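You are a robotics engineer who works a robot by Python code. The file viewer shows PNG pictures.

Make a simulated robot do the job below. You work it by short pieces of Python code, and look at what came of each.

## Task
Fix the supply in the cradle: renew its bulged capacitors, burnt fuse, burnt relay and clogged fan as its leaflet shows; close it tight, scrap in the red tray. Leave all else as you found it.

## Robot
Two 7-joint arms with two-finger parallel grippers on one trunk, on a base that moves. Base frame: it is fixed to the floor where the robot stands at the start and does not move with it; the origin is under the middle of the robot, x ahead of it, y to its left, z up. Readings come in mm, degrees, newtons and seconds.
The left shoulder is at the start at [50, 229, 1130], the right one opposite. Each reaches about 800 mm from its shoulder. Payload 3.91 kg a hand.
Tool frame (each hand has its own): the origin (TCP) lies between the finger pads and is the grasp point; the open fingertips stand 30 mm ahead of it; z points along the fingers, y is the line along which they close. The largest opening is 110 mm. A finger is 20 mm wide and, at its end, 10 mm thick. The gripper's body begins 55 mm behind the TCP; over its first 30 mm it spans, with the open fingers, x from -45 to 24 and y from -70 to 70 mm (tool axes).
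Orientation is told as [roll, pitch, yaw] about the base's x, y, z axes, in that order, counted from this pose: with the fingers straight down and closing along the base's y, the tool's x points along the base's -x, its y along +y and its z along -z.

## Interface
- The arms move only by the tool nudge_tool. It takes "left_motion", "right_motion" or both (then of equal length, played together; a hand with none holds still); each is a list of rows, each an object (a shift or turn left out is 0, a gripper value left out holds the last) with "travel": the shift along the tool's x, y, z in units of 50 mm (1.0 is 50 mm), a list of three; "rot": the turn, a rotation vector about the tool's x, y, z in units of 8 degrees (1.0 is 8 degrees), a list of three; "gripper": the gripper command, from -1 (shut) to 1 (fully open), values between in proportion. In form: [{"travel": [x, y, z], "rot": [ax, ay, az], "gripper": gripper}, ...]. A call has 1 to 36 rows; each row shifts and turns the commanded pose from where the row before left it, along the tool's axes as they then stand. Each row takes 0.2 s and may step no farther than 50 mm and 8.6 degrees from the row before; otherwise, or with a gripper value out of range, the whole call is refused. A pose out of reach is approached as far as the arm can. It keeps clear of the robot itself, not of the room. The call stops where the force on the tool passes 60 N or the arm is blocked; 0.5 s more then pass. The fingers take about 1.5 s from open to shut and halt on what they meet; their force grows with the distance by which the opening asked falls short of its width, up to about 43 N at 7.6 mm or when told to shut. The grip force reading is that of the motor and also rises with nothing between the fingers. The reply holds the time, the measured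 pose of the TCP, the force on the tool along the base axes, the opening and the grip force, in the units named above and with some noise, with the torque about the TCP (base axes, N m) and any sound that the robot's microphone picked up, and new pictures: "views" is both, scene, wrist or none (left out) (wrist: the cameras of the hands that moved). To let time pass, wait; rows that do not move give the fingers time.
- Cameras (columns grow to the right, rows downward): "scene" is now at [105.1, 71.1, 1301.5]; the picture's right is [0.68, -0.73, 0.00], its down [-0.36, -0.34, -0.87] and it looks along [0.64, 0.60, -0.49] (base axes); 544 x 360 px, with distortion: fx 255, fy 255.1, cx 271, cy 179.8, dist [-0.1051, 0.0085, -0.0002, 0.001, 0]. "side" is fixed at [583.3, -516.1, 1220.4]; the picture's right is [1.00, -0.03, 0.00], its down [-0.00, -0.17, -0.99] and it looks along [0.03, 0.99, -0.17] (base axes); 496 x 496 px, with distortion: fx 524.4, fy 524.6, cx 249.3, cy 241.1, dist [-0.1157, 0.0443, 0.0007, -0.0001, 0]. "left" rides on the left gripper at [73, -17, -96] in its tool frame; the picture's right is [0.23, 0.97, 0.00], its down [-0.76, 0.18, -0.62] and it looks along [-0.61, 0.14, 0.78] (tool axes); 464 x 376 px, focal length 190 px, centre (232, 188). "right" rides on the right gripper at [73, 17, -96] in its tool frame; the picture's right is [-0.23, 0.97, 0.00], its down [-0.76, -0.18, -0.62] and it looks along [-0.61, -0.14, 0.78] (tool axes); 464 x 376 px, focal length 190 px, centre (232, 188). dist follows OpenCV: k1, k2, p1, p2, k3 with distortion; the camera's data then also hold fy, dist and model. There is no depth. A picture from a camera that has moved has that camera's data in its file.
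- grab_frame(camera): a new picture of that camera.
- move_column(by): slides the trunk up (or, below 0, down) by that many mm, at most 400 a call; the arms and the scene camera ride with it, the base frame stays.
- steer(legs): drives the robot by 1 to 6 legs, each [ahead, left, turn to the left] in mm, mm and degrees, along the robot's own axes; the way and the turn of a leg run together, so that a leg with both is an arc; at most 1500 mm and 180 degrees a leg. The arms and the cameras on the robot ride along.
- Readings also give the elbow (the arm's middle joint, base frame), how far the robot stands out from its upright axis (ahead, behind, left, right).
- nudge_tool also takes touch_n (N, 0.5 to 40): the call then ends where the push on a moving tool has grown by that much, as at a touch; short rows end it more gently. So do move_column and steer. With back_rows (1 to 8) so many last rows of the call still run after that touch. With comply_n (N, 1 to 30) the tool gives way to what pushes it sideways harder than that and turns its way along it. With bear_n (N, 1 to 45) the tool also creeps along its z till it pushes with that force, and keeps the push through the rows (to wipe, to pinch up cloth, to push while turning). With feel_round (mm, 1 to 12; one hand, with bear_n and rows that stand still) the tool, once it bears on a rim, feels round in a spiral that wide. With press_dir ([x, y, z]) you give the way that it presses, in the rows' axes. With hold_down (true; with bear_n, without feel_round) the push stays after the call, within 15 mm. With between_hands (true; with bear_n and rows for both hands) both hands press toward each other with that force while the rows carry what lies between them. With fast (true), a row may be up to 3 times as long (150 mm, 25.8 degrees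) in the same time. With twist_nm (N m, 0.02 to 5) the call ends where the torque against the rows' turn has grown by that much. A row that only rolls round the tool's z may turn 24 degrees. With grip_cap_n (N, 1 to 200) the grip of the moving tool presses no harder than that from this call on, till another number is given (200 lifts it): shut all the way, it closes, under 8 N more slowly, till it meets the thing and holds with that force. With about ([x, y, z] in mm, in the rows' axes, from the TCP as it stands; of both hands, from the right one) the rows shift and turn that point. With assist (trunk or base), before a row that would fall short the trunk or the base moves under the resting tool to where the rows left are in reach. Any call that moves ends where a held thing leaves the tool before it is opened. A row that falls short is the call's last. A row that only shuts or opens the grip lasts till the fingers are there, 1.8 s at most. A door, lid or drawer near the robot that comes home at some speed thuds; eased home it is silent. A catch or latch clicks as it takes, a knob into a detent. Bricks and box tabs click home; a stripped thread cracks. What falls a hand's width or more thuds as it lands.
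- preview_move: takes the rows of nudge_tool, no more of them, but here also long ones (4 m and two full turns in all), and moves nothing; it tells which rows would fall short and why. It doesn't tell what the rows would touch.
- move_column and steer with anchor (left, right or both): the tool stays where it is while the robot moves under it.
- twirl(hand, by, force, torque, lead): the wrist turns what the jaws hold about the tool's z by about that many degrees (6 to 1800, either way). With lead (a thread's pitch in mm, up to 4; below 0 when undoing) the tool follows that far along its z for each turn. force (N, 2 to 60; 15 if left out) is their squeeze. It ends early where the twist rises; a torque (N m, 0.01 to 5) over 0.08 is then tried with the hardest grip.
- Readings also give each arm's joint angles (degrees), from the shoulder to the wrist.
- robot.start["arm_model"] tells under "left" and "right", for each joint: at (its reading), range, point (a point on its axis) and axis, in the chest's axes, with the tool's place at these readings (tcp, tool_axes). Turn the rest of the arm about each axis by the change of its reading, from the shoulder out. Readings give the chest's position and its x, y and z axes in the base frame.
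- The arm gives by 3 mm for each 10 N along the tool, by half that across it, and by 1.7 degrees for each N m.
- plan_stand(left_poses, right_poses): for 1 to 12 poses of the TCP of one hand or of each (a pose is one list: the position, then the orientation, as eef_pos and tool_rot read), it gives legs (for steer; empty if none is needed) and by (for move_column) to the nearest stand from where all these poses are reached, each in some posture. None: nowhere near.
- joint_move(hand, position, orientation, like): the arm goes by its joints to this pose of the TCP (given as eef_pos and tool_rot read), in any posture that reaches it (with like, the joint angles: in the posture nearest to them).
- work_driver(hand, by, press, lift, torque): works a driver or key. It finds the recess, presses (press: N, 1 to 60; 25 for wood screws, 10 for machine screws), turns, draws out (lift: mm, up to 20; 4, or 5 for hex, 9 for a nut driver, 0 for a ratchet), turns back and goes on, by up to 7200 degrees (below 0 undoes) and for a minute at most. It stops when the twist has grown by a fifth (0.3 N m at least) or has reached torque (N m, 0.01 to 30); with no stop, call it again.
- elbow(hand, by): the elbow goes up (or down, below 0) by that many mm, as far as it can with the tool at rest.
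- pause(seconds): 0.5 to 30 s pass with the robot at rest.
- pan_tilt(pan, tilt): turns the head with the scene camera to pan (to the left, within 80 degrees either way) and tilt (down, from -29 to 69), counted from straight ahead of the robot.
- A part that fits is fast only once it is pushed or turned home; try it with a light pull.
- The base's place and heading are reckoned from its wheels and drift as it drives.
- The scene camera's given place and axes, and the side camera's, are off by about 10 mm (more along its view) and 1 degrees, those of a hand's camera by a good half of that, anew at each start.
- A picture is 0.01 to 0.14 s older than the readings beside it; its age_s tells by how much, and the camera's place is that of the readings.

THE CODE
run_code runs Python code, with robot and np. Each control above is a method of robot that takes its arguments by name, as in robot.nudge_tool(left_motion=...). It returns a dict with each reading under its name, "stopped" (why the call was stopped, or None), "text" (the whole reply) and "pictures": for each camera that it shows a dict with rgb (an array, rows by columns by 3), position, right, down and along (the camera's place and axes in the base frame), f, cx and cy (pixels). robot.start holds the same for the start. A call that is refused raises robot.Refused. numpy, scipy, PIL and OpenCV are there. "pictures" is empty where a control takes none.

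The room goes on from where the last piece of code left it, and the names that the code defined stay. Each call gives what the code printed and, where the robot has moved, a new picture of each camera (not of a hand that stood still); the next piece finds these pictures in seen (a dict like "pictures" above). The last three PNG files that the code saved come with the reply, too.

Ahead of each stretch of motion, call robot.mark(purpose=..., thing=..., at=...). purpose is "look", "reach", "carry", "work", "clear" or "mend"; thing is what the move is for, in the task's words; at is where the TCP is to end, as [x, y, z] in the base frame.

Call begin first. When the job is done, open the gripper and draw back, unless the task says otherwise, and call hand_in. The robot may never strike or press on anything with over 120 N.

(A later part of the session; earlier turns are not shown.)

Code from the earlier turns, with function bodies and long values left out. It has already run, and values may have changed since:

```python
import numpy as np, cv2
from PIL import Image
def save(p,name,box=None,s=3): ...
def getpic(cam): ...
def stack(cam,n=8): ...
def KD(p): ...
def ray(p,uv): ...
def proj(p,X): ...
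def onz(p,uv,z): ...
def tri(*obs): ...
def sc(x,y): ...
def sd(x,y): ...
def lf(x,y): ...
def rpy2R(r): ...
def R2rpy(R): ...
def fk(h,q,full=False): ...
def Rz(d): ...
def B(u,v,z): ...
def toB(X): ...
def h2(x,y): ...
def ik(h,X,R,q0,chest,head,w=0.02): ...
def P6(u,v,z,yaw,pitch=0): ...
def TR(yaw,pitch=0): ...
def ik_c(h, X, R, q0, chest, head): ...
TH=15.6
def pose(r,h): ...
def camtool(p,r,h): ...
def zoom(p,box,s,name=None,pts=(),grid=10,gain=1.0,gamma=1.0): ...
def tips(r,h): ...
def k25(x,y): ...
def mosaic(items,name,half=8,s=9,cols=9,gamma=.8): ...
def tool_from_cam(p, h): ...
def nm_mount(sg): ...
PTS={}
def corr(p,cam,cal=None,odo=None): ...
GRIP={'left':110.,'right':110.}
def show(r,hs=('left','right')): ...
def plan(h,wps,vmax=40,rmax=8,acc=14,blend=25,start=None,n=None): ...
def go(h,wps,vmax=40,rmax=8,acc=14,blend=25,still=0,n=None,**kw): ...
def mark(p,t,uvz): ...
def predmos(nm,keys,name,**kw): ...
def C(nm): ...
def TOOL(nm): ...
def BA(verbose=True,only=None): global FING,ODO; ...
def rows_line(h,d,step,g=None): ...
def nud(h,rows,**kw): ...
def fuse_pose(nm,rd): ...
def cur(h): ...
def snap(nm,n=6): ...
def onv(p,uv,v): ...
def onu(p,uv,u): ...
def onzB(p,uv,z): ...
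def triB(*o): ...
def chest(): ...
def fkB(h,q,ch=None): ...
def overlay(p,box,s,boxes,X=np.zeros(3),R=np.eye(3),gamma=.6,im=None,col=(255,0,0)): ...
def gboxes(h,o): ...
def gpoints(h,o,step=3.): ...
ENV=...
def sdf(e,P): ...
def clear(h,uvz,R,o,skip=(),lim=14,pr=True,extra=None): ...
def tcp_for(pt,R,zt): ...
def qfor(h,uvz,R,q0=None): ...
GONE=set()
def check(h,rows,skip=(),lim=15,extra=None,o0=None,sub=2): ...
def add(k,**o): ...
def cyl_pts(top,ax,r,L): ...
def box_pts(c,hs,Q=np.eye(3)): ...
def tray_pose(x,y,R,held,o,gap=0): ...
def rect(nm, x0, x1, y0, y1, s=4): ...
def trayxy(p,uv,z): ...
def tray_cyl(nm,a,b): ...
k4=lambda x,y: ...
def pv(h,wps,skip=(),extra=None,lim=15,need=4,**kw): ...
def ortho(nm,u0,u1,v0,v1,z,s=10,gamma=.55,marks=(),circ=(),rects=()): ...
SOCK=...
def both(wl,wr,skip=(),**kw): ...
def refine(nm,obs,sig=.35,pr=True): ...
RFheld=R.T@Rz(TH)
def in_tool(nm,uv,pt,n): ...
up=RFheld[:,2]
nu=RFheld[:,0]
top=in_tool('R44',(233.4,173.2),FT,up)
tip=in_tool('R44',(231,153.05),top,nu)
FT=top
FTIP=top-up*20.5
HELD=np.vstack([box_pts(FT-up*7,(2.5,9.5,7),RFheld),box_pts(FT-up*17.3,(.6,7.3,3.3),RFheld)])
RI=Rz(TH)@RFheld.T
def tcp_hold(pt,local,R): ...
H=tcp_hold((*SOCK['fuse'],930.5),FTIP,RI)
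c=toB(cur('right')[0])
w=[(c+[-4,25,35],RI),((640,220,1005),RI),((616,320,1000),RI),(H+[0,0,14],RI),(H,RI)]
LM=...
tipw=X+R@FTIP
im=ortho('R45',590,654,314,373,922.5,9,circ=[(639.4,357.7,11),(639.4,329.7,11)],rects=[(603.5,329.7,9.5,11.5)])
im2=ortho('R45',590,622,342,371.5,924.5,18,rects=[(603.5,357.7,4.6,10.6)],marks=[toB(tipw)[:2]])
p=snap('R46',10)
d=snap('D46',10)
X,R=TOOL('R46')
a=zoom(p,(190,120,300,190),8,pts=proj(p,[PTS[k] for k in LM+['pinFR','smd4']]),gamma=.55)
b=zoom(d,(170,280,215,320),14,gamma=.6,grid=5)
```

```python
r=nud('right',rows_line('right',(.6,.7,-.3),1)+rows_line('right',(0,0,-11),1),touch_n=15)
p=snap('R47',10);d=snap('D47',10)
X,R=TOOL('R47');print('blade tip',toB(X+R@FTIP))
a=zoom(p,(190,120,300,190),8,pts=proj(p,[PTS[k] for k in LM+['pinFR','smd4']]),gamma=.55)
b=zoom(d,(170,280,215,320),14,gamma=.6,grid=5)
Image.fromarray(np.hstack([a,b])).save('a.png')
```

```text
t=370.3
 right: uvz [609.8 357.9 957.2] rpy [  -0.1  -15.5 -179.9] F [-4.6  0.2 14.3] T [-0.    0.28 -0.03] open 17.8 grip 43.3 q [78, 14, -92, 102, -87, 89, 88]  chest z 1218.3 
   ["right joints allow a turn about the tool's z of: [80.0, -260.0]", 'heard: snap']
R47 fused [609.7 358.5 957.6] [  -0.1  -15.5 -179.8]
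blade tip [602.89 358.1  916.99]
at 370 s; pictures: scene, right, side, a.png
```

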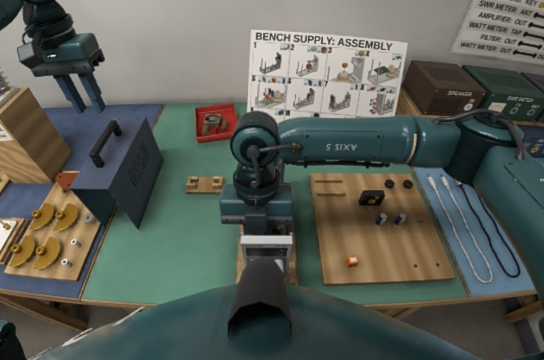

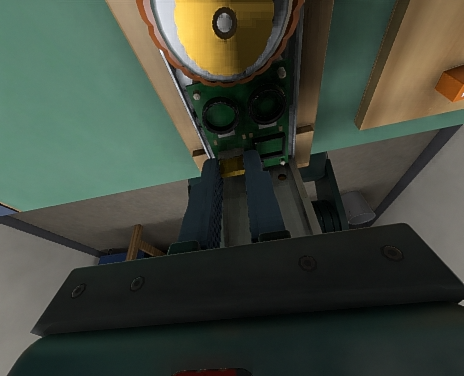

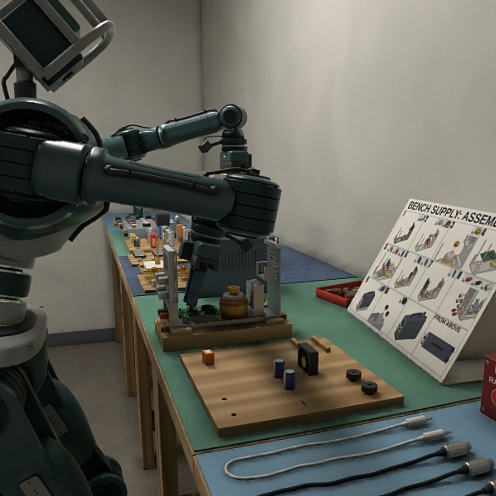

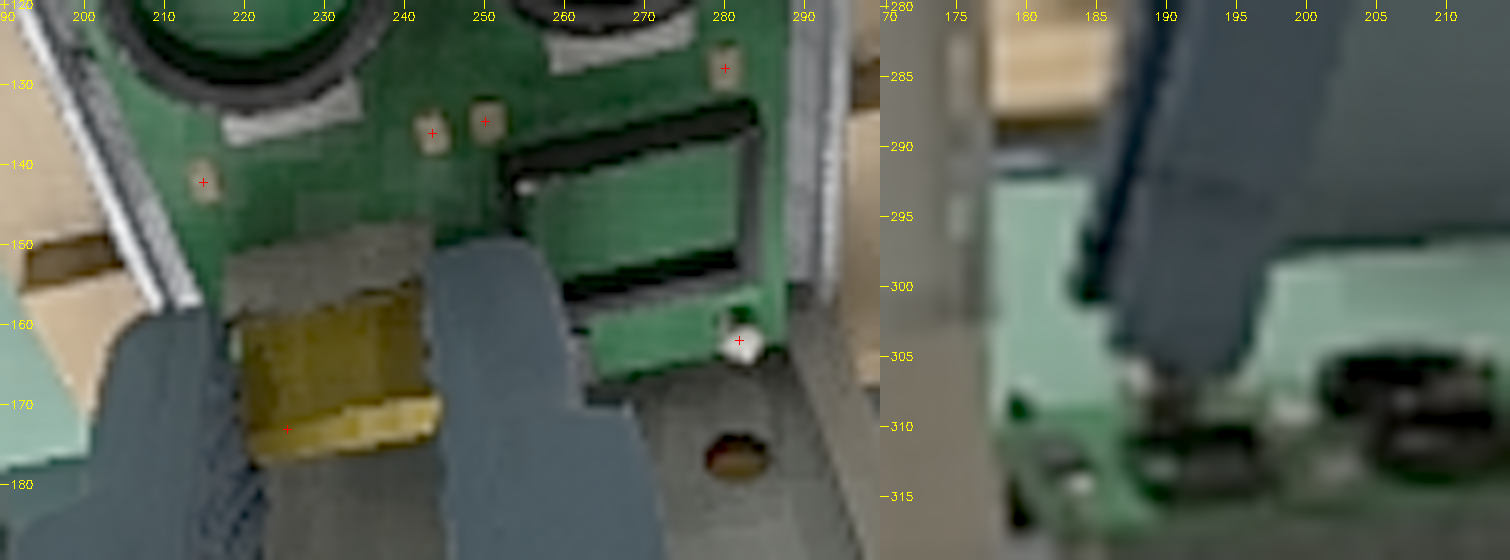

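```python
mark('clear','new fuse',toB(X)+[0,0,30])
r=nud('right',rows_line('right',(-.6,0,4.6),2.4)+[{'gripper':26/55-1}])
p=snap('R48',4)
GONE.discard('fuse');ENV['fuse']=('b',600.9,606.1,348.3,367.5,916,937.5)
nr=toB(PTS['relay']);ENV['nrelay']=('b',nr[0]-7.7,nr[0]+7.7,nr[1]-9.7,nr[1]+9.7,872,895.6)
RRe=TR(-90,38);GNR=tcp_for((nr[0],nr[1]+3,nr[2]-8.8),RRe,30);zR=(Rz(-TH)@RRe)[:,2]
print('at socket');clear('right',tcp_for((603.5,332.7,930),RRe,30),RRe,23)
print(qfor('right',tcp_for((603.5,332.7,930),RRe,30),RRe,[60,40,-80,120,-80,60,0]),qfor('right',GNR,RRe,[60,60,-80,120,-80,60,0]))
c=toB(cur('right')[0])
w=[(c+[2,0,30],RI),((625,290,1010),TR(-175,-12)),((625,200,1010),TR(-130,12),26),((600,140,975),TR(-92,36),25),(GNR-zR*32,RRe,25)]
ok=pv('right',w,vmax=40,rmax=8.4,acc=10,blend=16,need=3)
if ok:
    mark('reach','new relay',GNR)
    go('right',w,vmax=40,rmax=8.4,acc=10,blend=16)
    p=snap('R49',10);d=snap('D49',10)
    RC_=[B(nr[0]+a,nr[1]+b,nr[2]) for a in(-7.5,7.5) for b in(-9.5,9.5)]
    save(p,'a.png',None,2.5)
    a=zoom(p,(190,110,280,190),9,pts=proj(p,RC_),gamma=.7,grid=5);b=zoom(d,(170,280,215,340),12,gamma=.6,grid=5)
    Image.fromarray(np.hstack([a,b])).save('b.png')
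```

```text
t=371.2
 right: uvz [610.6 358.1 955.8] rpy [  0.1 -14.9 180. ] F [ 1.4 -0.1 -0.9] T [ 0.01  0.02 -0.02] open 25.8 grip 0.1 q [78, 14, -92, 103, -87, 88, 88]  chest z 1217.4 
   ["right joints allow a turn about the tool's z of: [80.0, -260.0]"]
R48 fused [610.1 358.1 955.5] [   0.1  -15.  -179.9]
at socket
{'lowfront': (0.7, 'finger'), 'rsock': (2.9, 'tip'), 'rodR': (3.7, 'finger'), 'sockR': (3.9, 'tip'), 'pcb': (6.8, 'tip'), 'panel': (8.4, 'body'), 'fuse': (12.0, 'tip')}
(array([  56.,   46.,  -78.,  129., -109.,   57.,  -13.]), np.float64(0.0), array([ 530.,  -94., 1091.])) (array([ 33.,  73., -61., 126., -89.,  50., -51.]), np.float64(0.0), array([ 404., -176., 1132.]))
18 rows: every row is in reach
clearance {'fuse': (3.6, 'tip', 0), 'rodL': (8.6, 'motor', 0), 'holder': (10.4, 'tip', 0), 'rsock': (11.9, 'tip', 0), 'rodR': (13.9, 'motor', 2), 'panel': (14.1, 'motor', 0)}
t=375.2
 right: uvz [596.5 139.9 935.5] rpy [  0.   37.8 -90.1] F [-0.3  0.7 -0.4] T [ 0.03 -0.02 -0.02] open 25.8 grip 0.1 q [62, 80, -89, 128, -79, 46, -56]  chest z 1217.6 
   ["right joints allow a turn about the tool's z of: [230.0, -110.0]"]
R49 fused [595.8 140.2 935.2] [  0.   37.8 -90. ]
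at 375 s; pictures: scene, right, side, a.png, b.png
```

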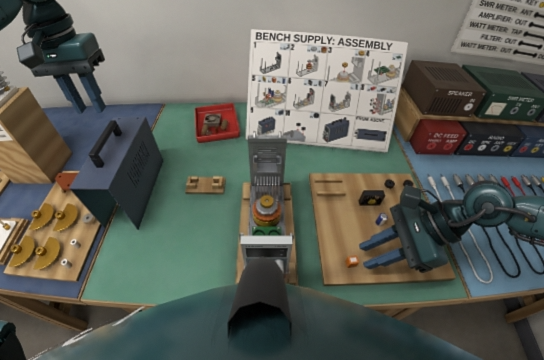

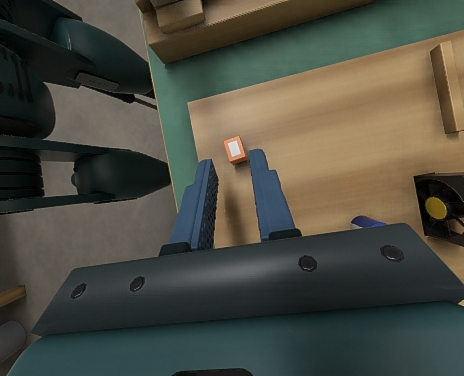

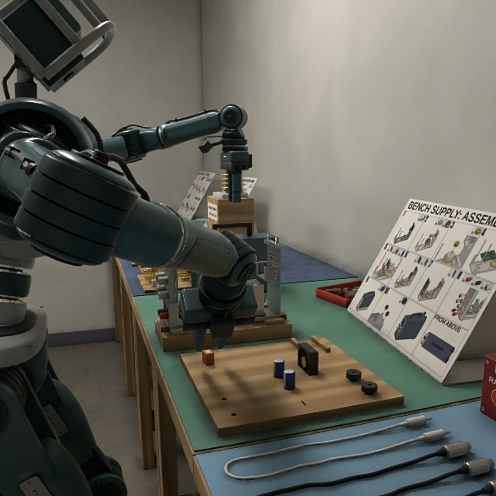

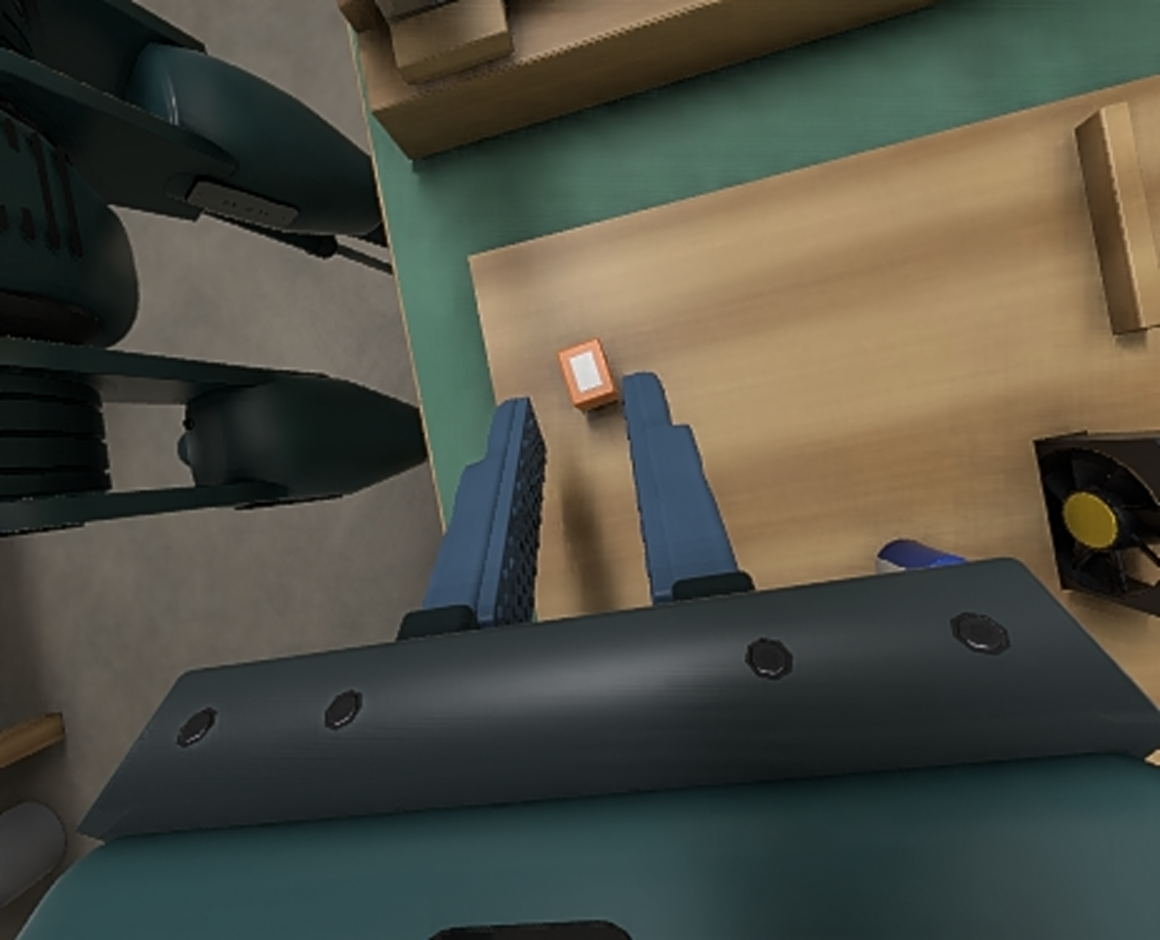

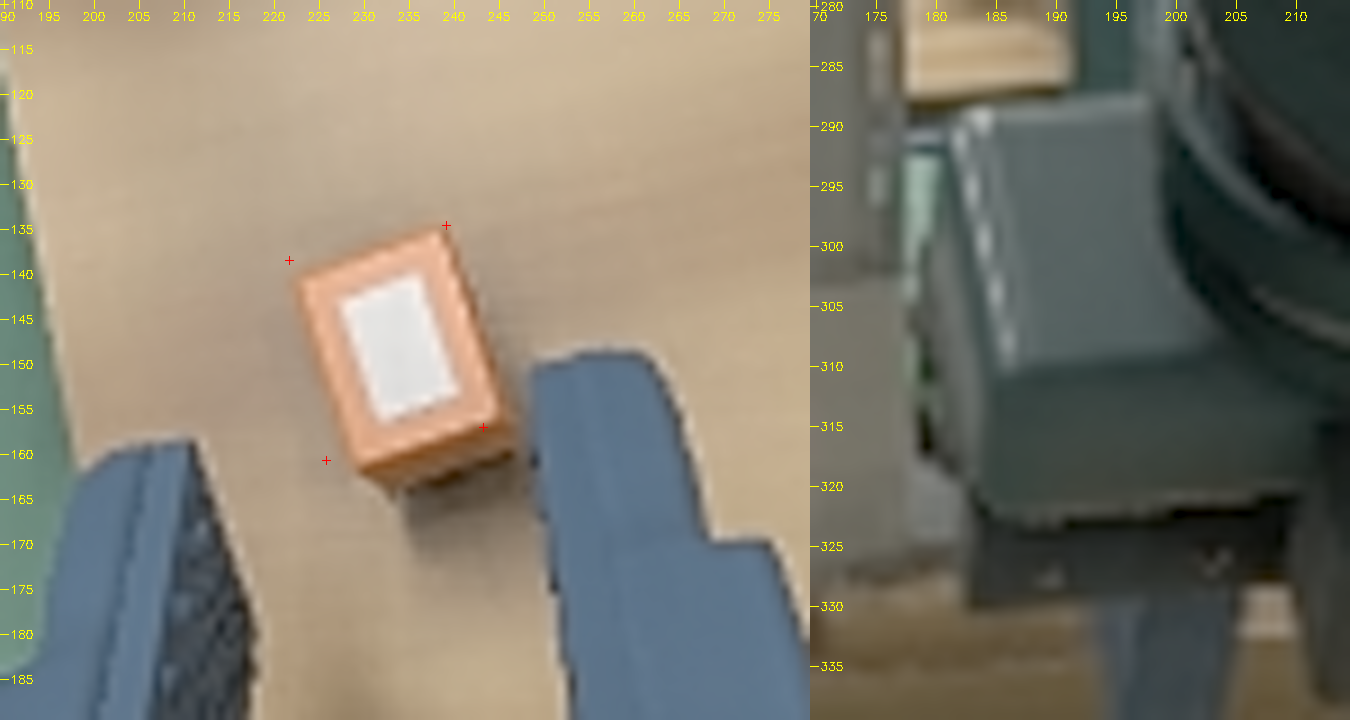

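```python
p=refine('R49',{'bdNL':k25(469,257),'relay':(233.9,148.1)},sig=.6)
cs=np.array([onzB(p,q,nr[2]) for q in[(222.3,139.7),(238.6,134.7),(245.5,156.3),(229.2,161.8)]]);print(cs,cs.mean(0))
dv=(cs[0]+cs[1]-cs[2]-cs[3])/2;ang=np.degrees(np.arctan2(-dv[0],dv[1]));print('yaw',ang,np.linalg.norm(dv),np.linalg.norm(cs[1]+cs[2]-cs[0]-cs[3])/2)
print('plate',onv(C('D16'),(178,315),305),onv(C('D16'),(177,302.5),305),onv(C('L27'),(187.7,126),382.5),onv(C('L27'),(202.5,66),382.5),'rod',onv(C('D16'),(176.8,270),307))
RG=TR(-90+ang,38);nr=cs.mean(0)
GNR=tcp_for(np.r_[nr[:2]+(Rz(ang)@[0,3,0])[:2],nr[2]-8.8],RG,30);zR=(Rz(-TH)@RG)[:,2]
w=[(GNR-zR*18,RG,23),(GNR,RG,23)]
if pv('right',w,vmax=12,acc=6,blend=6,skip=['nrelay'],need=3):
    r=go('right',w,vmax=12,acc=6,blend=6,touch_n=4)
    p=snap('R50',6);a=zoom(p,(195,135,275,205),8,gamma=.7,grid=5)
    if not r['stopped']:
        r=nud('right',[{'gripper':-1},{}])
        p=snap('R51',10);d=snap('D51',10);b=zoom(p,(195,135,275,205),8,gamma=.7,grid=5)
        Image.fromarray(np.hstack([a,b])).save('a.png')
        zoom(d,(185,330,235,375),14,'b.png',gamma=.6,grid=5)
```

```text
R49 refined [595.14 140.83 935.55] [ -0.02  37.85 -90.03] res [-0.  -0.6 -0.5  0.2]
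[[588.9  184.09 895.54]
 [603.13 185.19 895.54]
 [605.49 166.45 895.54]
 [591.23 164.7  895.54]] [597.19 175.11 895.54]
yaw 7.000652123678051 19.212094221828192 14.319515679941397
plate [569.65 305.   924.42] [568.53 305.   949.36] [568.45 382.5  948.18] [570.18 382.5  903.13] rod [ 570.47  307.   1012.27]
4 rows: every row is in reach
clearance {'board': (7.6, 'tip', 3)}
t=376.9
 right: uvz [600.4 161.2 910.6] rpy [ -0.2  37.9 -83.1] F [ 0.2  0.  -0.4] T [ 0.01 -0.   -0.02] open 23.2 grip 0.2 q [64, 72, -94, 123, -78, 46, -61]  chest z 1217.5 
   ["right joints allow a turn about the tool's z of: [230.0, -110.0]"]
R50 fused [599.3 160.6 910. ] [ -0.1  37.9 -83. ]
t=377.9
 right: uvz [600.3 161.2 910.6] rpy [ -0.2  37.9 -83.1] F [-0.5 -0.3 -0.3] T [0.   0.01 0.  ] open 13.4 grip 42.5 q [64, 72, -94, 123, -78, 46, -61]  chest z 1217.5 
   ["right joints allow a turn about the tool's z of: [230.0, -110.0]"]
R51 fused [599.2 160.5 910. ] [ -0.1  37.9 -83. ]
at 378 s; pictures: scene, right, side, a.png, b.png
```

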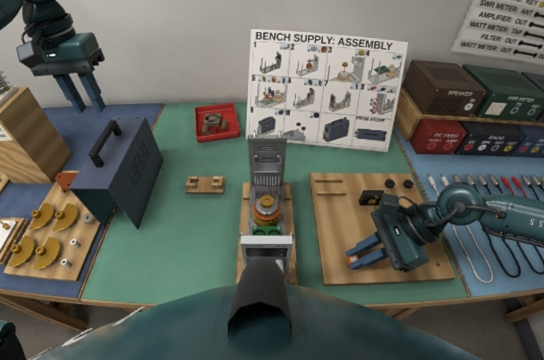

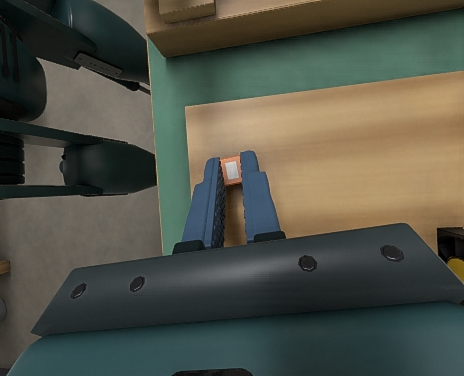

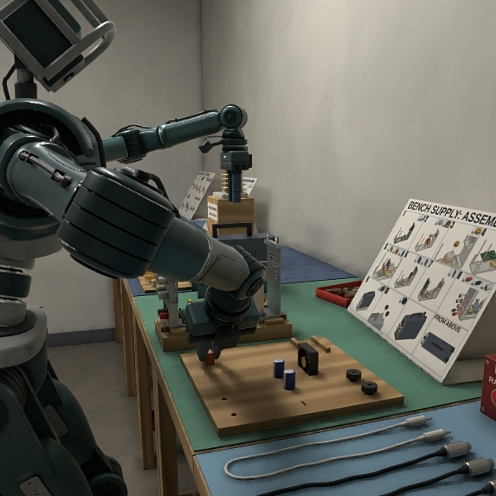

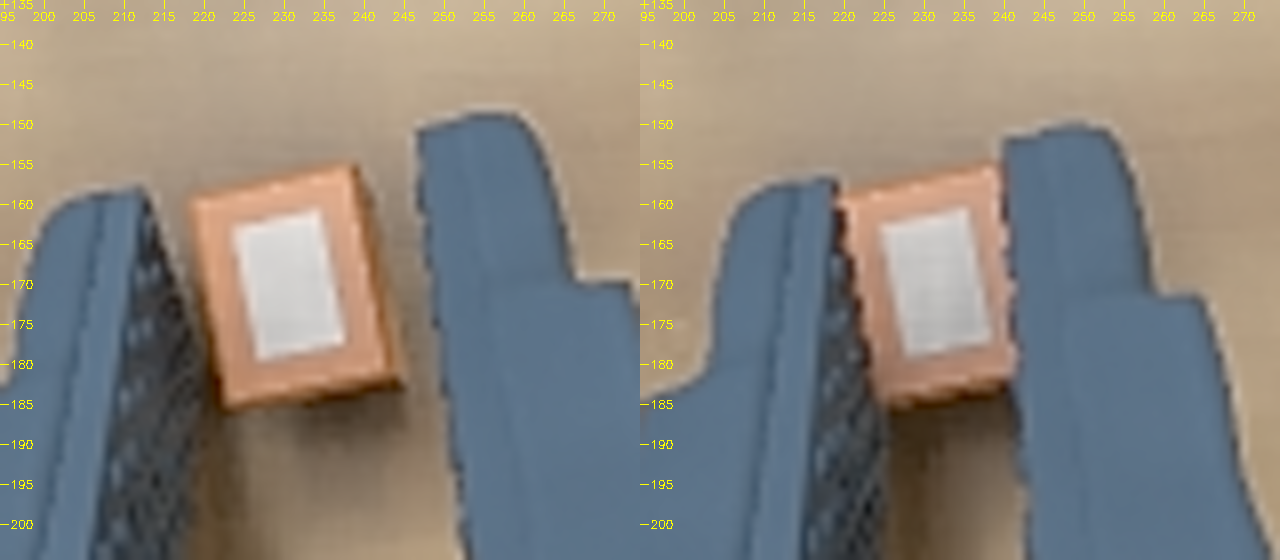

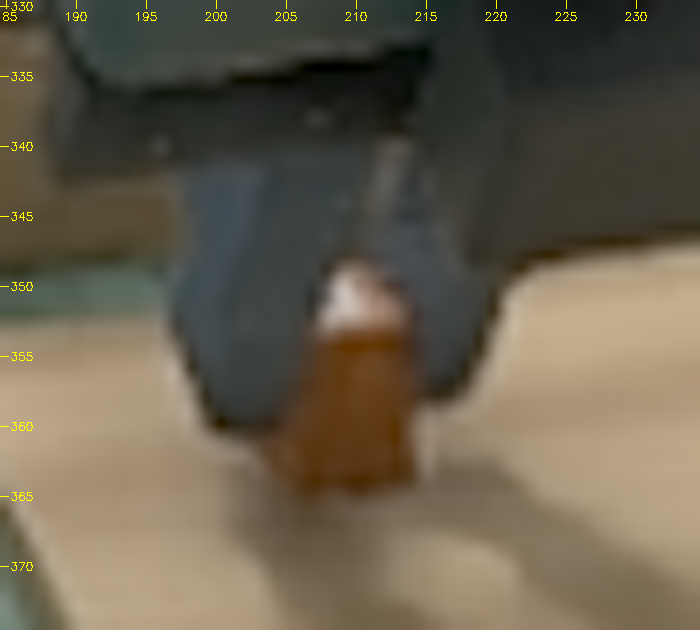

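```python
ENV['lowfront']=('b',552,570.5,303,384,895,950);ENV['rodR']=('b',567,571.5,306.5,311.5,900,1049);ENV['rodL']=('b',567,571.5,375,380.5,900,1049)
X,R=TOOL('R51')
Q=R.T@Rz(TH+ang)
# square the part's axes to the pads: its u axis is the tool's y
e_u=np.array([0,1.,0]);e_z=Q[:,2]-e_u*(e_u@Q[:,2]);e_z/=np.linalg.norm(e_z);RHeld=np.stack([e_u,np.cross(e_z,e_u),e_z],1)
top=R.T@(onz(C('R51'),(231.6,169.8),895.5)-X);print('top in tool',top)
BOT=top-e_z*22.5
HELD=box_pts(top-e_z*11.25,(7.4,9.6,11.25),RHeld)
GONE.add('nrelay');GRIP['right']=0
RI=Rz(TH)@RHeld.T
H=tcp_hold((*SOCK['relay'],929),BOT,RI);print(H,R2rpy(Rz(-TH)@RI))
c=toB(cur('right')[0])
w=[(c+[0,0,28],RG),((605,230,985),RI),(H+[2,-15,22],RI),(H,RI)]
mark('carry','new relay',H-[0,0,12.5])
if pv('right',w,extra=HELD,vmax=32,acc=8,blend=14):
    go('right',w,vmax=32,acc=8,blend=14)
    p=snap('R52',12);d=snap('D52',12)
    save(p,'a.png',None,2.5)
    zoom(p,(180,90,330,220),8,'b.png',pts=proj(p,[PTS[k] for k in LM+['pinFR','smd4']]+[B(603.5,357.9,937.3)]),gamma=.55)
```

```text
top in tool [ 2.58  0.03 20.43]
[603.47 315.11 966.04] [  0.    37.91 -90.  ]
10 rows: every row is in reach
clearance {'rodR': (6.4, 'body', 9), 'rsock': (7.0, 'held', 9), 'panel': (7.4, 'body', 9), 'board': (7.5, 'held', 0), 'holder': (8.8, 'held', 9), 'fuse': (9.0, 'held', 9), 'pcb': (12.0, 'held', 9), 'lowfront': (13.2, 'finger', 9)}
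t=380.3
 right: uvz [604.3 313.1 968.4] rpy [  0.5  37.9 -89.9] F [-0.8 -0.2  0. ] T [-0.    0.03 -0.01] open 13.4 grip 43.2 q [70, 47, -92, 130, -105, 49, -9]  chest z 1219.2 
   ["right joints allow a turn about the tool's z of: [190.0, -230.0]"]
R52 fused [603.9 312.8 966.9] [  0.5  37.9 -89.9]
at 380 s; pictures: scene, right, side, a.png, b.png
```

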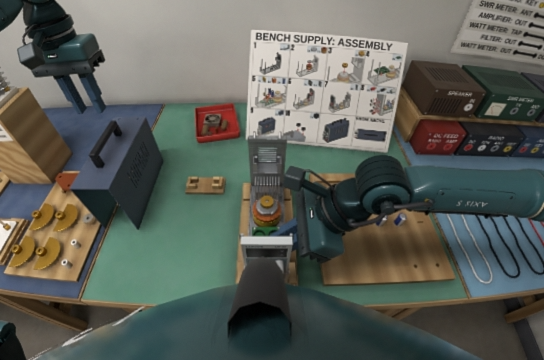

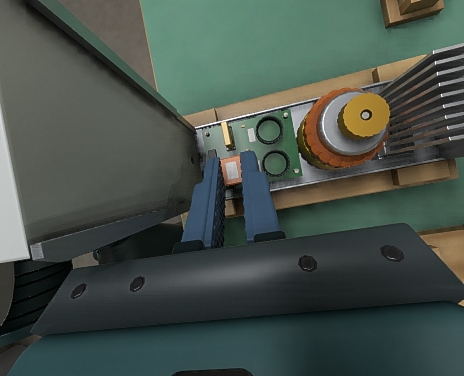

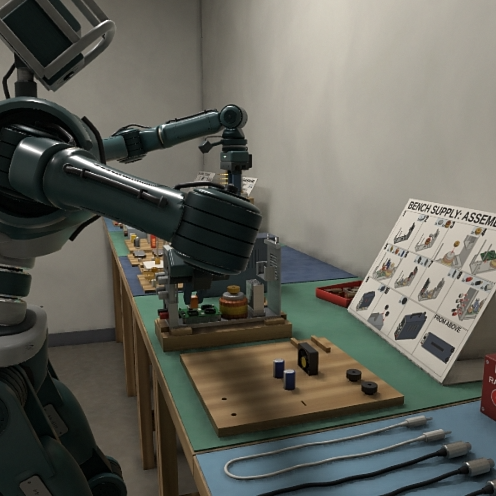

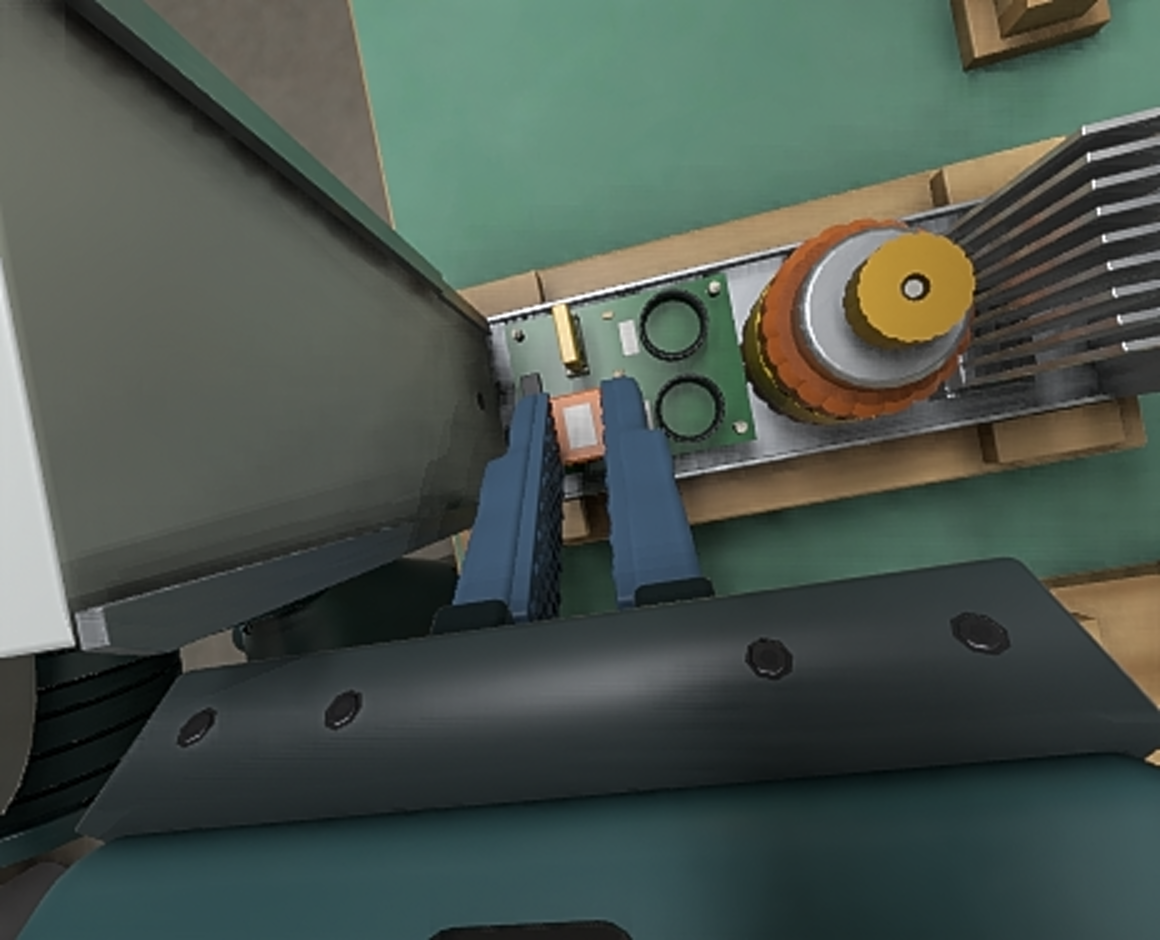

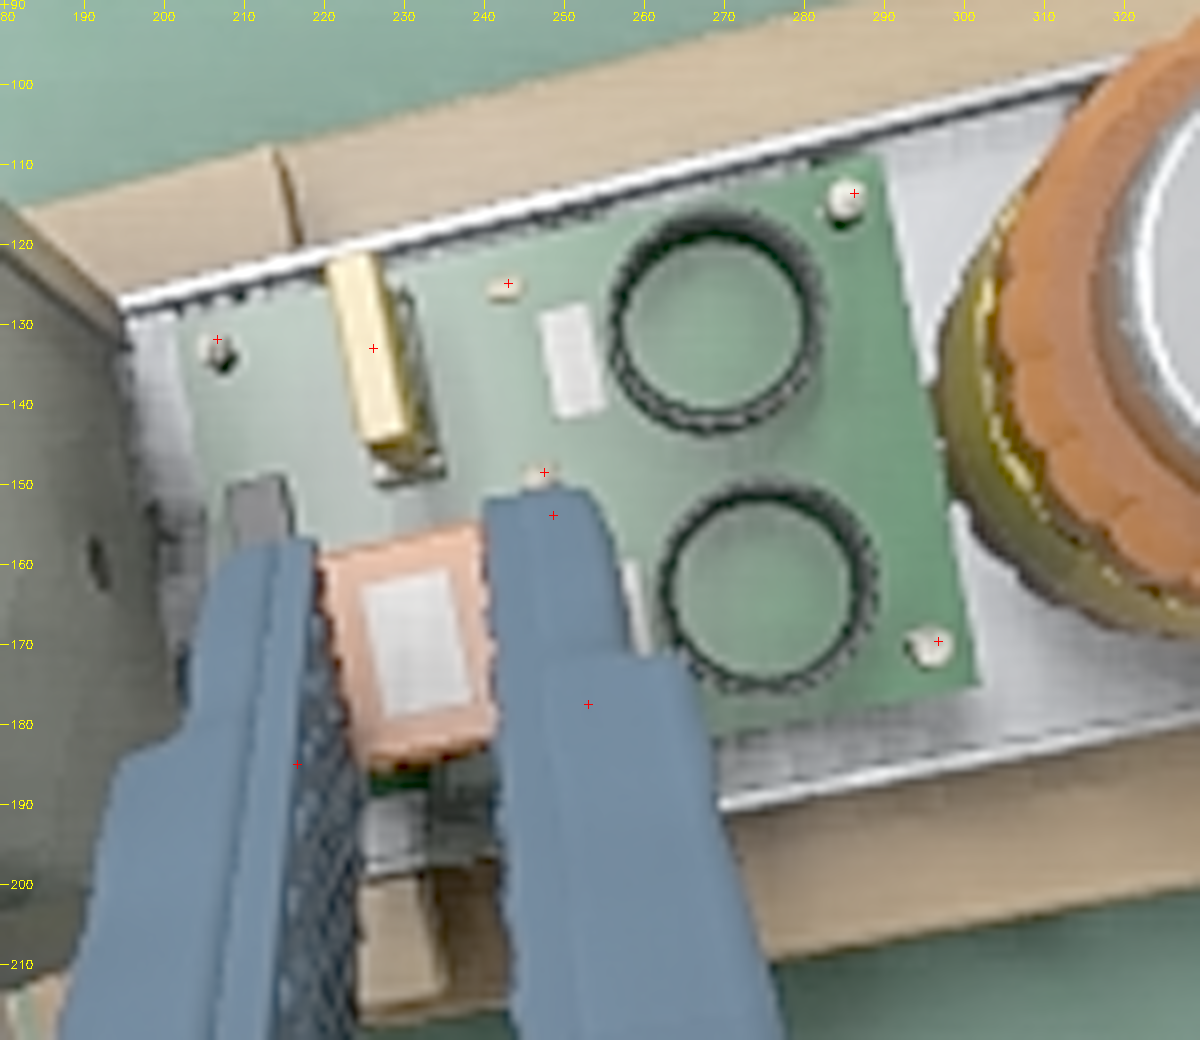

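```python
PTS['ringL']=B(639.4,357.7,922.5);PTS['ringR']=B(639.4,329.7,922.5)
p=refine('R52',{'smd1':(242.6,125.5),'pinRL':(285.4,114.4),'pinRR':(296,170.5),'pinFL':(206.2,132.5),'ringL':(269.2,129.6),'ringR':(275.4,162.8),'tnut':k25(915,287)})
X,R=TOOL('R52');b=toB(X+R@BOT);print('bottom',b,'fuse top',onzB(p,(225.7,133.3),937.3))
tgt=tcp_hold((603.6,329.7,925.5),BOT,RI)
rows,_=plan('right',[(tgt,RI)],vmax=2.5,acc=1.5)
Rb=RI.T@np.array([0,0,-1.])
rows+=[{'travel':(Rb*1.0/50).tolist()} for _ in range(11)]
mark('work','new relay',tgt-[0,0,9])
r=nud('right',rows,touch_n=5)
p=snap('R53',10);d=snap('D53',10)
X,R=TOOL('R53');print('bottom',toB(X+R@BOT))
a=zoom(p,(190,100,320,200),6,pts=proj(p,[PTS[k] for k in LM+['ringL','ringR']]),gamma=.55)
b=zoom(d,(170,280,215,323),14,gamma=.6,grid=5)
Image.fromarray(np.hstack([a,b[:600]])).save('a.png')
```

```text
R52 refined [604.69 313.38 966.48] [  0.54  38.   -89.85] res [-0.4  0.2  0.1  0.1  0.   0.1 -0.4  0.3  0.7 -0.5  0.7 -0.7 -0.4  0.3]
bottom [605.04 328.02 929.47] fuse top [603.92 358.25 937.3 ]
t=383.6 STOPPED: stopped in row 14 (right hand): the force on the tool changed by as much as was asked; the commanded pose now lies on the row's line, as far along as the tool got
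 right: uvz [604.6 316.5 955.4] rpy [ -0.4  38.  -89.9] F [-0.8 -0.9  0.5] T [ 0.01  0.04 -0.01] open 13.4 grip 43.2 q [69, 46, -92, 128, -106, 48, -10]  chest z 1219.1 
   ["right joints allow a turn about the tool's z of: [190.0, -240.0]", "stopped in row 14 (right hand): the force on the tool changed by as much as was asked; the commanded pose now lies on the row's line, as far along as the tool got"]
R53 fused [604.2 315.3 955.3] [ -0.3  38.  -89.9]
bottom [603.98 329.95 918.3 ]
at 384 s; pictures: scene, right, side, a.png
```

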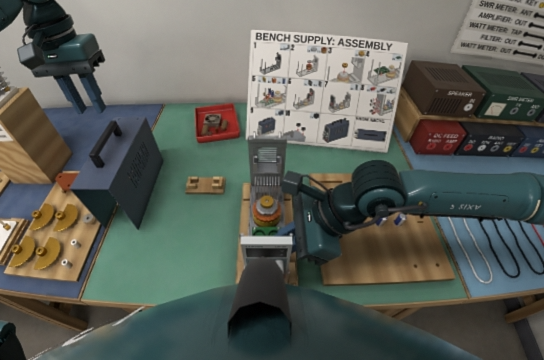

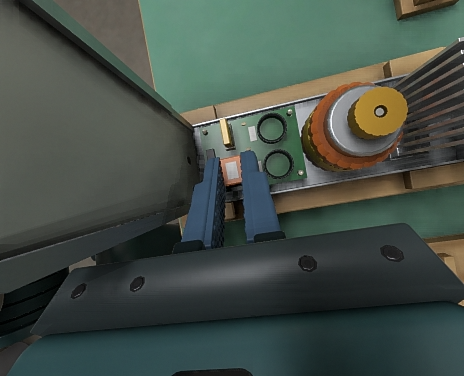

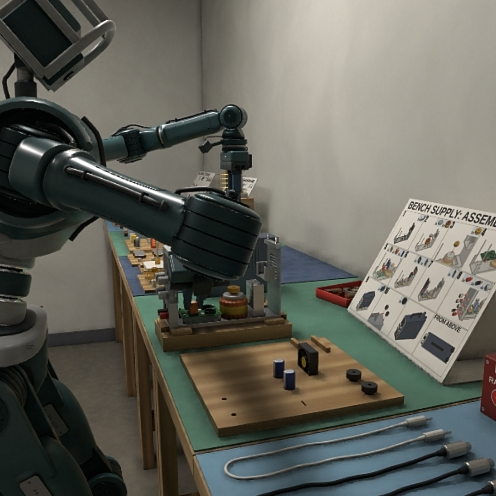

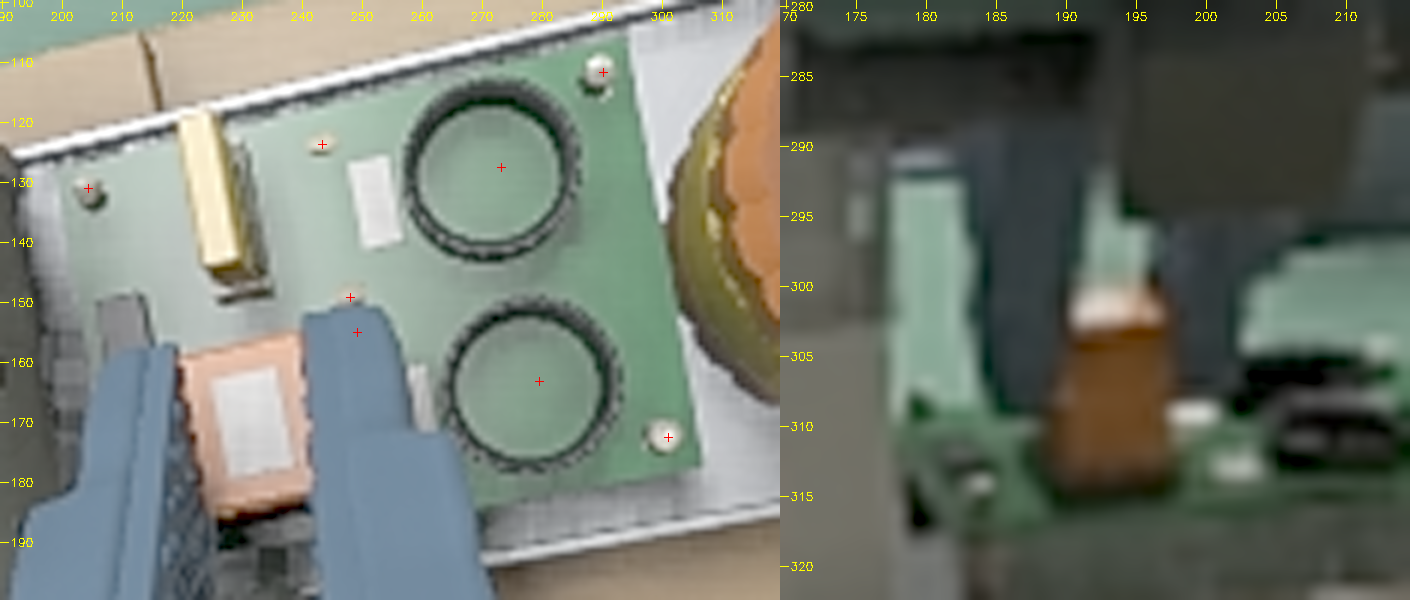

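```python
r=nud('right',rows_line('right',(-.2,.6,-6),1),touch_n=18)
p=snap('R54',10);d=snap('D54',10)
X,R=TOOL('R54');print('bottom',toB(X+R@BOT))
a=zoom(p,(190,100,320,200),6,pts=proj(p,[PTS[k] for k in LM+['ringL','ringR']]),gamma=.55)
b=zoom(d,(170,280,215,323),14,gamma=.6,grid=5)
Image.fromarray(np.hstack([a,b[:600]])).save('a.png')
```

```text
t=385.1
 right: uvz [603.8 315.3 953.5] rpy [ -0.1  38.1 -89.9] F [-0.7  0.3  4.8] T [-0.07  0.03  0.03] open 13.4 grip 42.4 q [69, 46, -92, 128, -106, 48, -10]  chest z 1219.3 
   ["right joints allow a turn about the tool's z of: [190.0, -240.0]", 'heard: snap']
R54 fused [603.2 315.  952.6] [ -0.1  38.1 -89.8]
bottom [603.13 329.77 915.66]
at 385 s; pictures: scene, right, side, a.png
```

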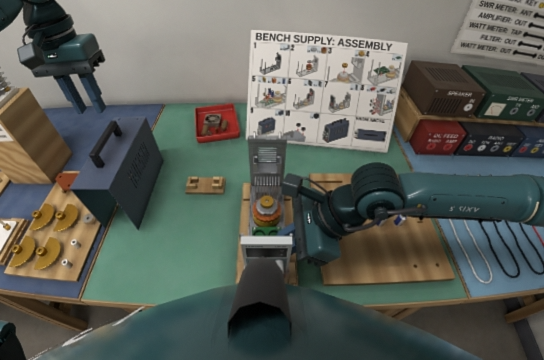

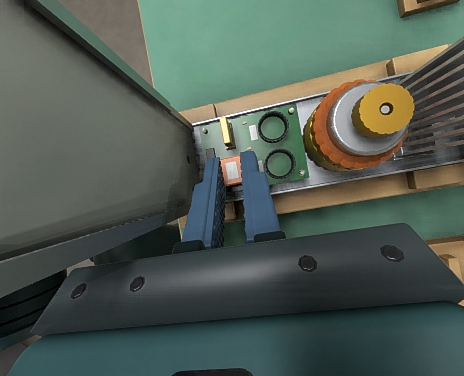

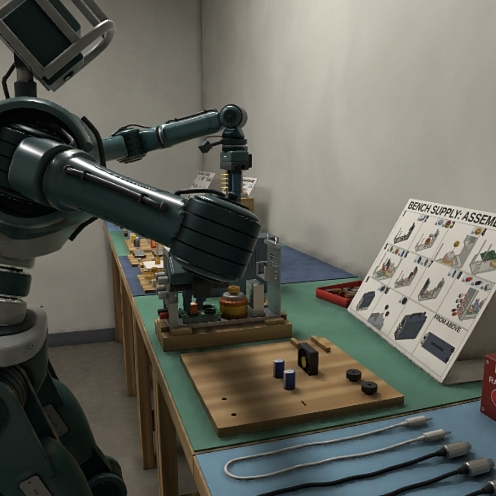

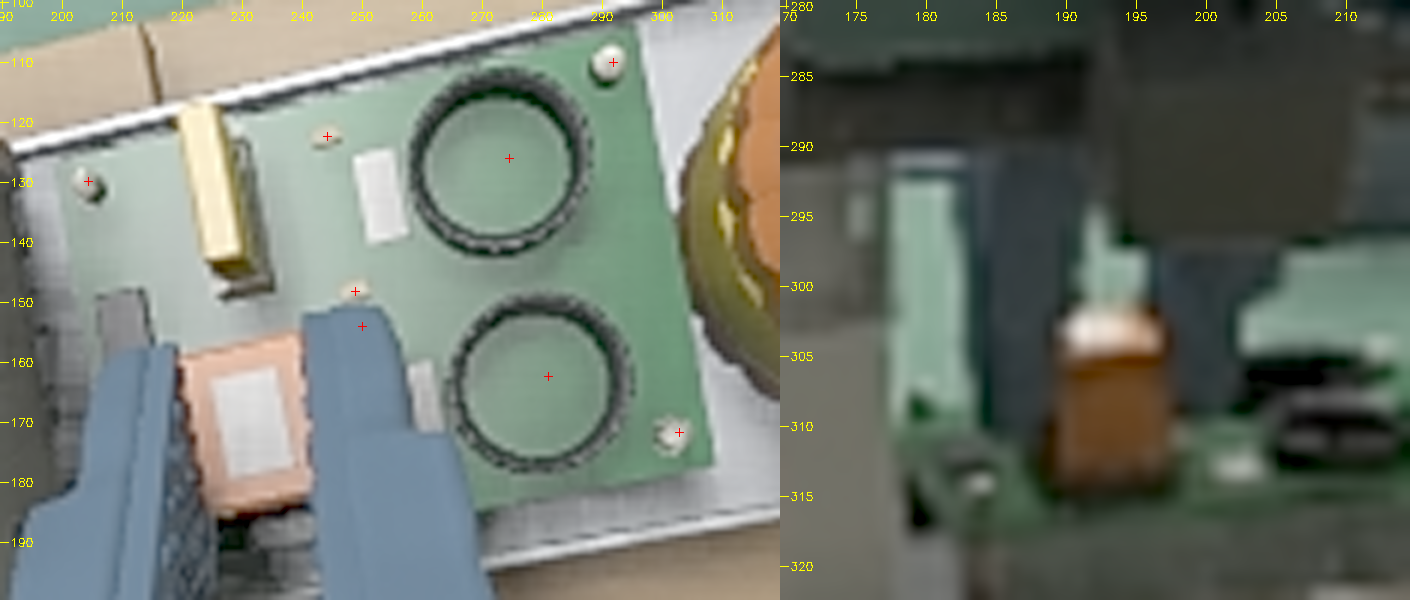

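```python
GONE.discard('relay');ENV['relay']=('b',596,611,320,339.5,916,939.2)
SOCK['capL']=np.array([639.1,357.7]);SOCK['capR']=np.array([639.1,329.7])
ENV['capL']=('c',639.1,357.7,9,916,953);ENV['capR']=('c',639.1,329.7,9,916,953)
for yaw,pit in[(-70,20),(-72,24),(-75,26)]:
    R=TR(yaw,pit);print(yaw,pit)
    X=tcp_for((*SOCK['capL'],941.5),R,30);print(' L',qfor('right',X,R,[70,30,-90,115,-95,70,-10])[0],end=' ');clear('right',X,R,24,lim=11)
    GONE.discard('capL');X=tcp_for((*SOCK['capR'],941.5),R,30);print(' R',end=' ');clear('right',X,R,24,lim=11);GONE.add('capL')
mark('clear','new relay',toB(cur('right')[0])+[0,-20,25])
r=nud('right',rows_line('right',(0,0,1.5),1.5)+[{'gripper':21/55-1}])
RK=TR(-70,21);zK=(Rz(-TH)@RK)[:,2]
n1=toB(PTS['cap1']);n2=toB(PTS['cap2'])
ENV['ncap1']=('c',n1[0],n1[1],9,872,900.3);ENV['ncap2']=('c',n2[0],n2[1],9,872,900.3)
G1=tcp_for((n1[0],n1[1],n1[2]-11.5),RK,30)
c=toB(cur('right')[0])
w=[(c-zR*0+[0,-22,28],RI),((640,200,1000),TR(-82,30),26),((695,90,975),RK,27),(G1+[0,0,30],RK,27)]
ok=pv('right',w,vmax=40,rmax=8.4,acc=10,blend=14,need=2.5)
if ok:
    mark('reach','first new capacitor',G1)
    go('right',w,vmax=40,rmax=8.4,acc=10,blend=14)
    p=snap('R55',10);d=snap('D55',10)
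    save(p,'a.png',None,2.5)
    a=zoom(p,(190,100,280,190),8,pts=proj(p,[PTS['cap1'],PTS['cap2']]),gamma=.7,grid=5);b=zoom(d,(170,275,215,335),12,gamma=.6,grid=5)
    Image.fromarray(np.hstack([a,b])).save('b.png')
```

```text
-70 20
 L [ 81.  27. -93. 112. -91.  68. -27.] {'trafo': (0.8, 'tip'), 'washer': (6.8, 'tip'), 'tnut': (8.4, 'finger'), 'relay': (10.4, 'tip')}
 R {'trafo': (1.7, 'tip'), 'relay': (6.8, 'tip'), 'capL': (8.1, 'tip'), 'washer': (10.1, 'tip')}
-72 24
 L [ 77.  30. -91. 112. -92.  66. -28.] {'trafo': (0.7, 'tip'), 'washer': (6.2, 'tip'), 'tnut': (7.5, 'finger'), 'relay': (10.1, 'tip')}
 R {'trafo': (1.9, 'tip'), 'relay': (7.0, 'tip'), 'capL': (8.9, 'tip'), 'washer': (10.3, 'tip')}
-75 26
 L [ 76.  31. -89. 114. -93.  65. -25.] {'trafo': (0.5, 'tip'), 'washer': (6.0, 'tip'), 'tnut': (7.6, 'finger'), 'relay': (9.6, 'tip')}
 R {'trafo': (2.3, 'tip'), 'relay': (6.9, 'tip'), 'capL': (9.8, 'tip'), 'washer': (10.4, 'tip')}
t=385.8
 right: uvz [603.9 315.3 953.4] rpy [ -0.2  38.1 -89.9] F [0.3 0.4 0.2] T [ 0.04 -0.02 -0.03] open 20.5 grip 0.0 q [69, 46, -92, 128, -106, 48, -10]  chest z 1219.1 
   ["right joints allow a turn about the tool's z of: [190.0, -240.0]"]
11 rows: every row is in reach
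clearance {'relay': (2.9, 'tip', 0), 'rodR': (6.6, 'finger', 0), 'lowfront': (7.9, 'finger', 0), 'rsock': (8.9, 'tip', 0), 'sockR': (10.2, 'tip', 0), 'panel': (10.6, 'finger', 0), 'pcb': (13.8, 'tip', 0)}
t=388.6
 right: uvz [698.7  77.2 947.2] rpy [ -0.1  21.  -70.3] F [-0.   0.6  0.8] T [ 0.02  0.01 -0.01] open 27.0 grip 0.0 q [74, 65, -88, 103, -79, 74, -76]  chest z 1222.4 
   ["right joints allow a turn about the tool's z of: [250.0, -90.0]"]
R55 fused [698.1  76.7 946.1] [ -0.1  21.  -70.2]
at 389 s; pictures: scene, right, side, a.png, b.png
```

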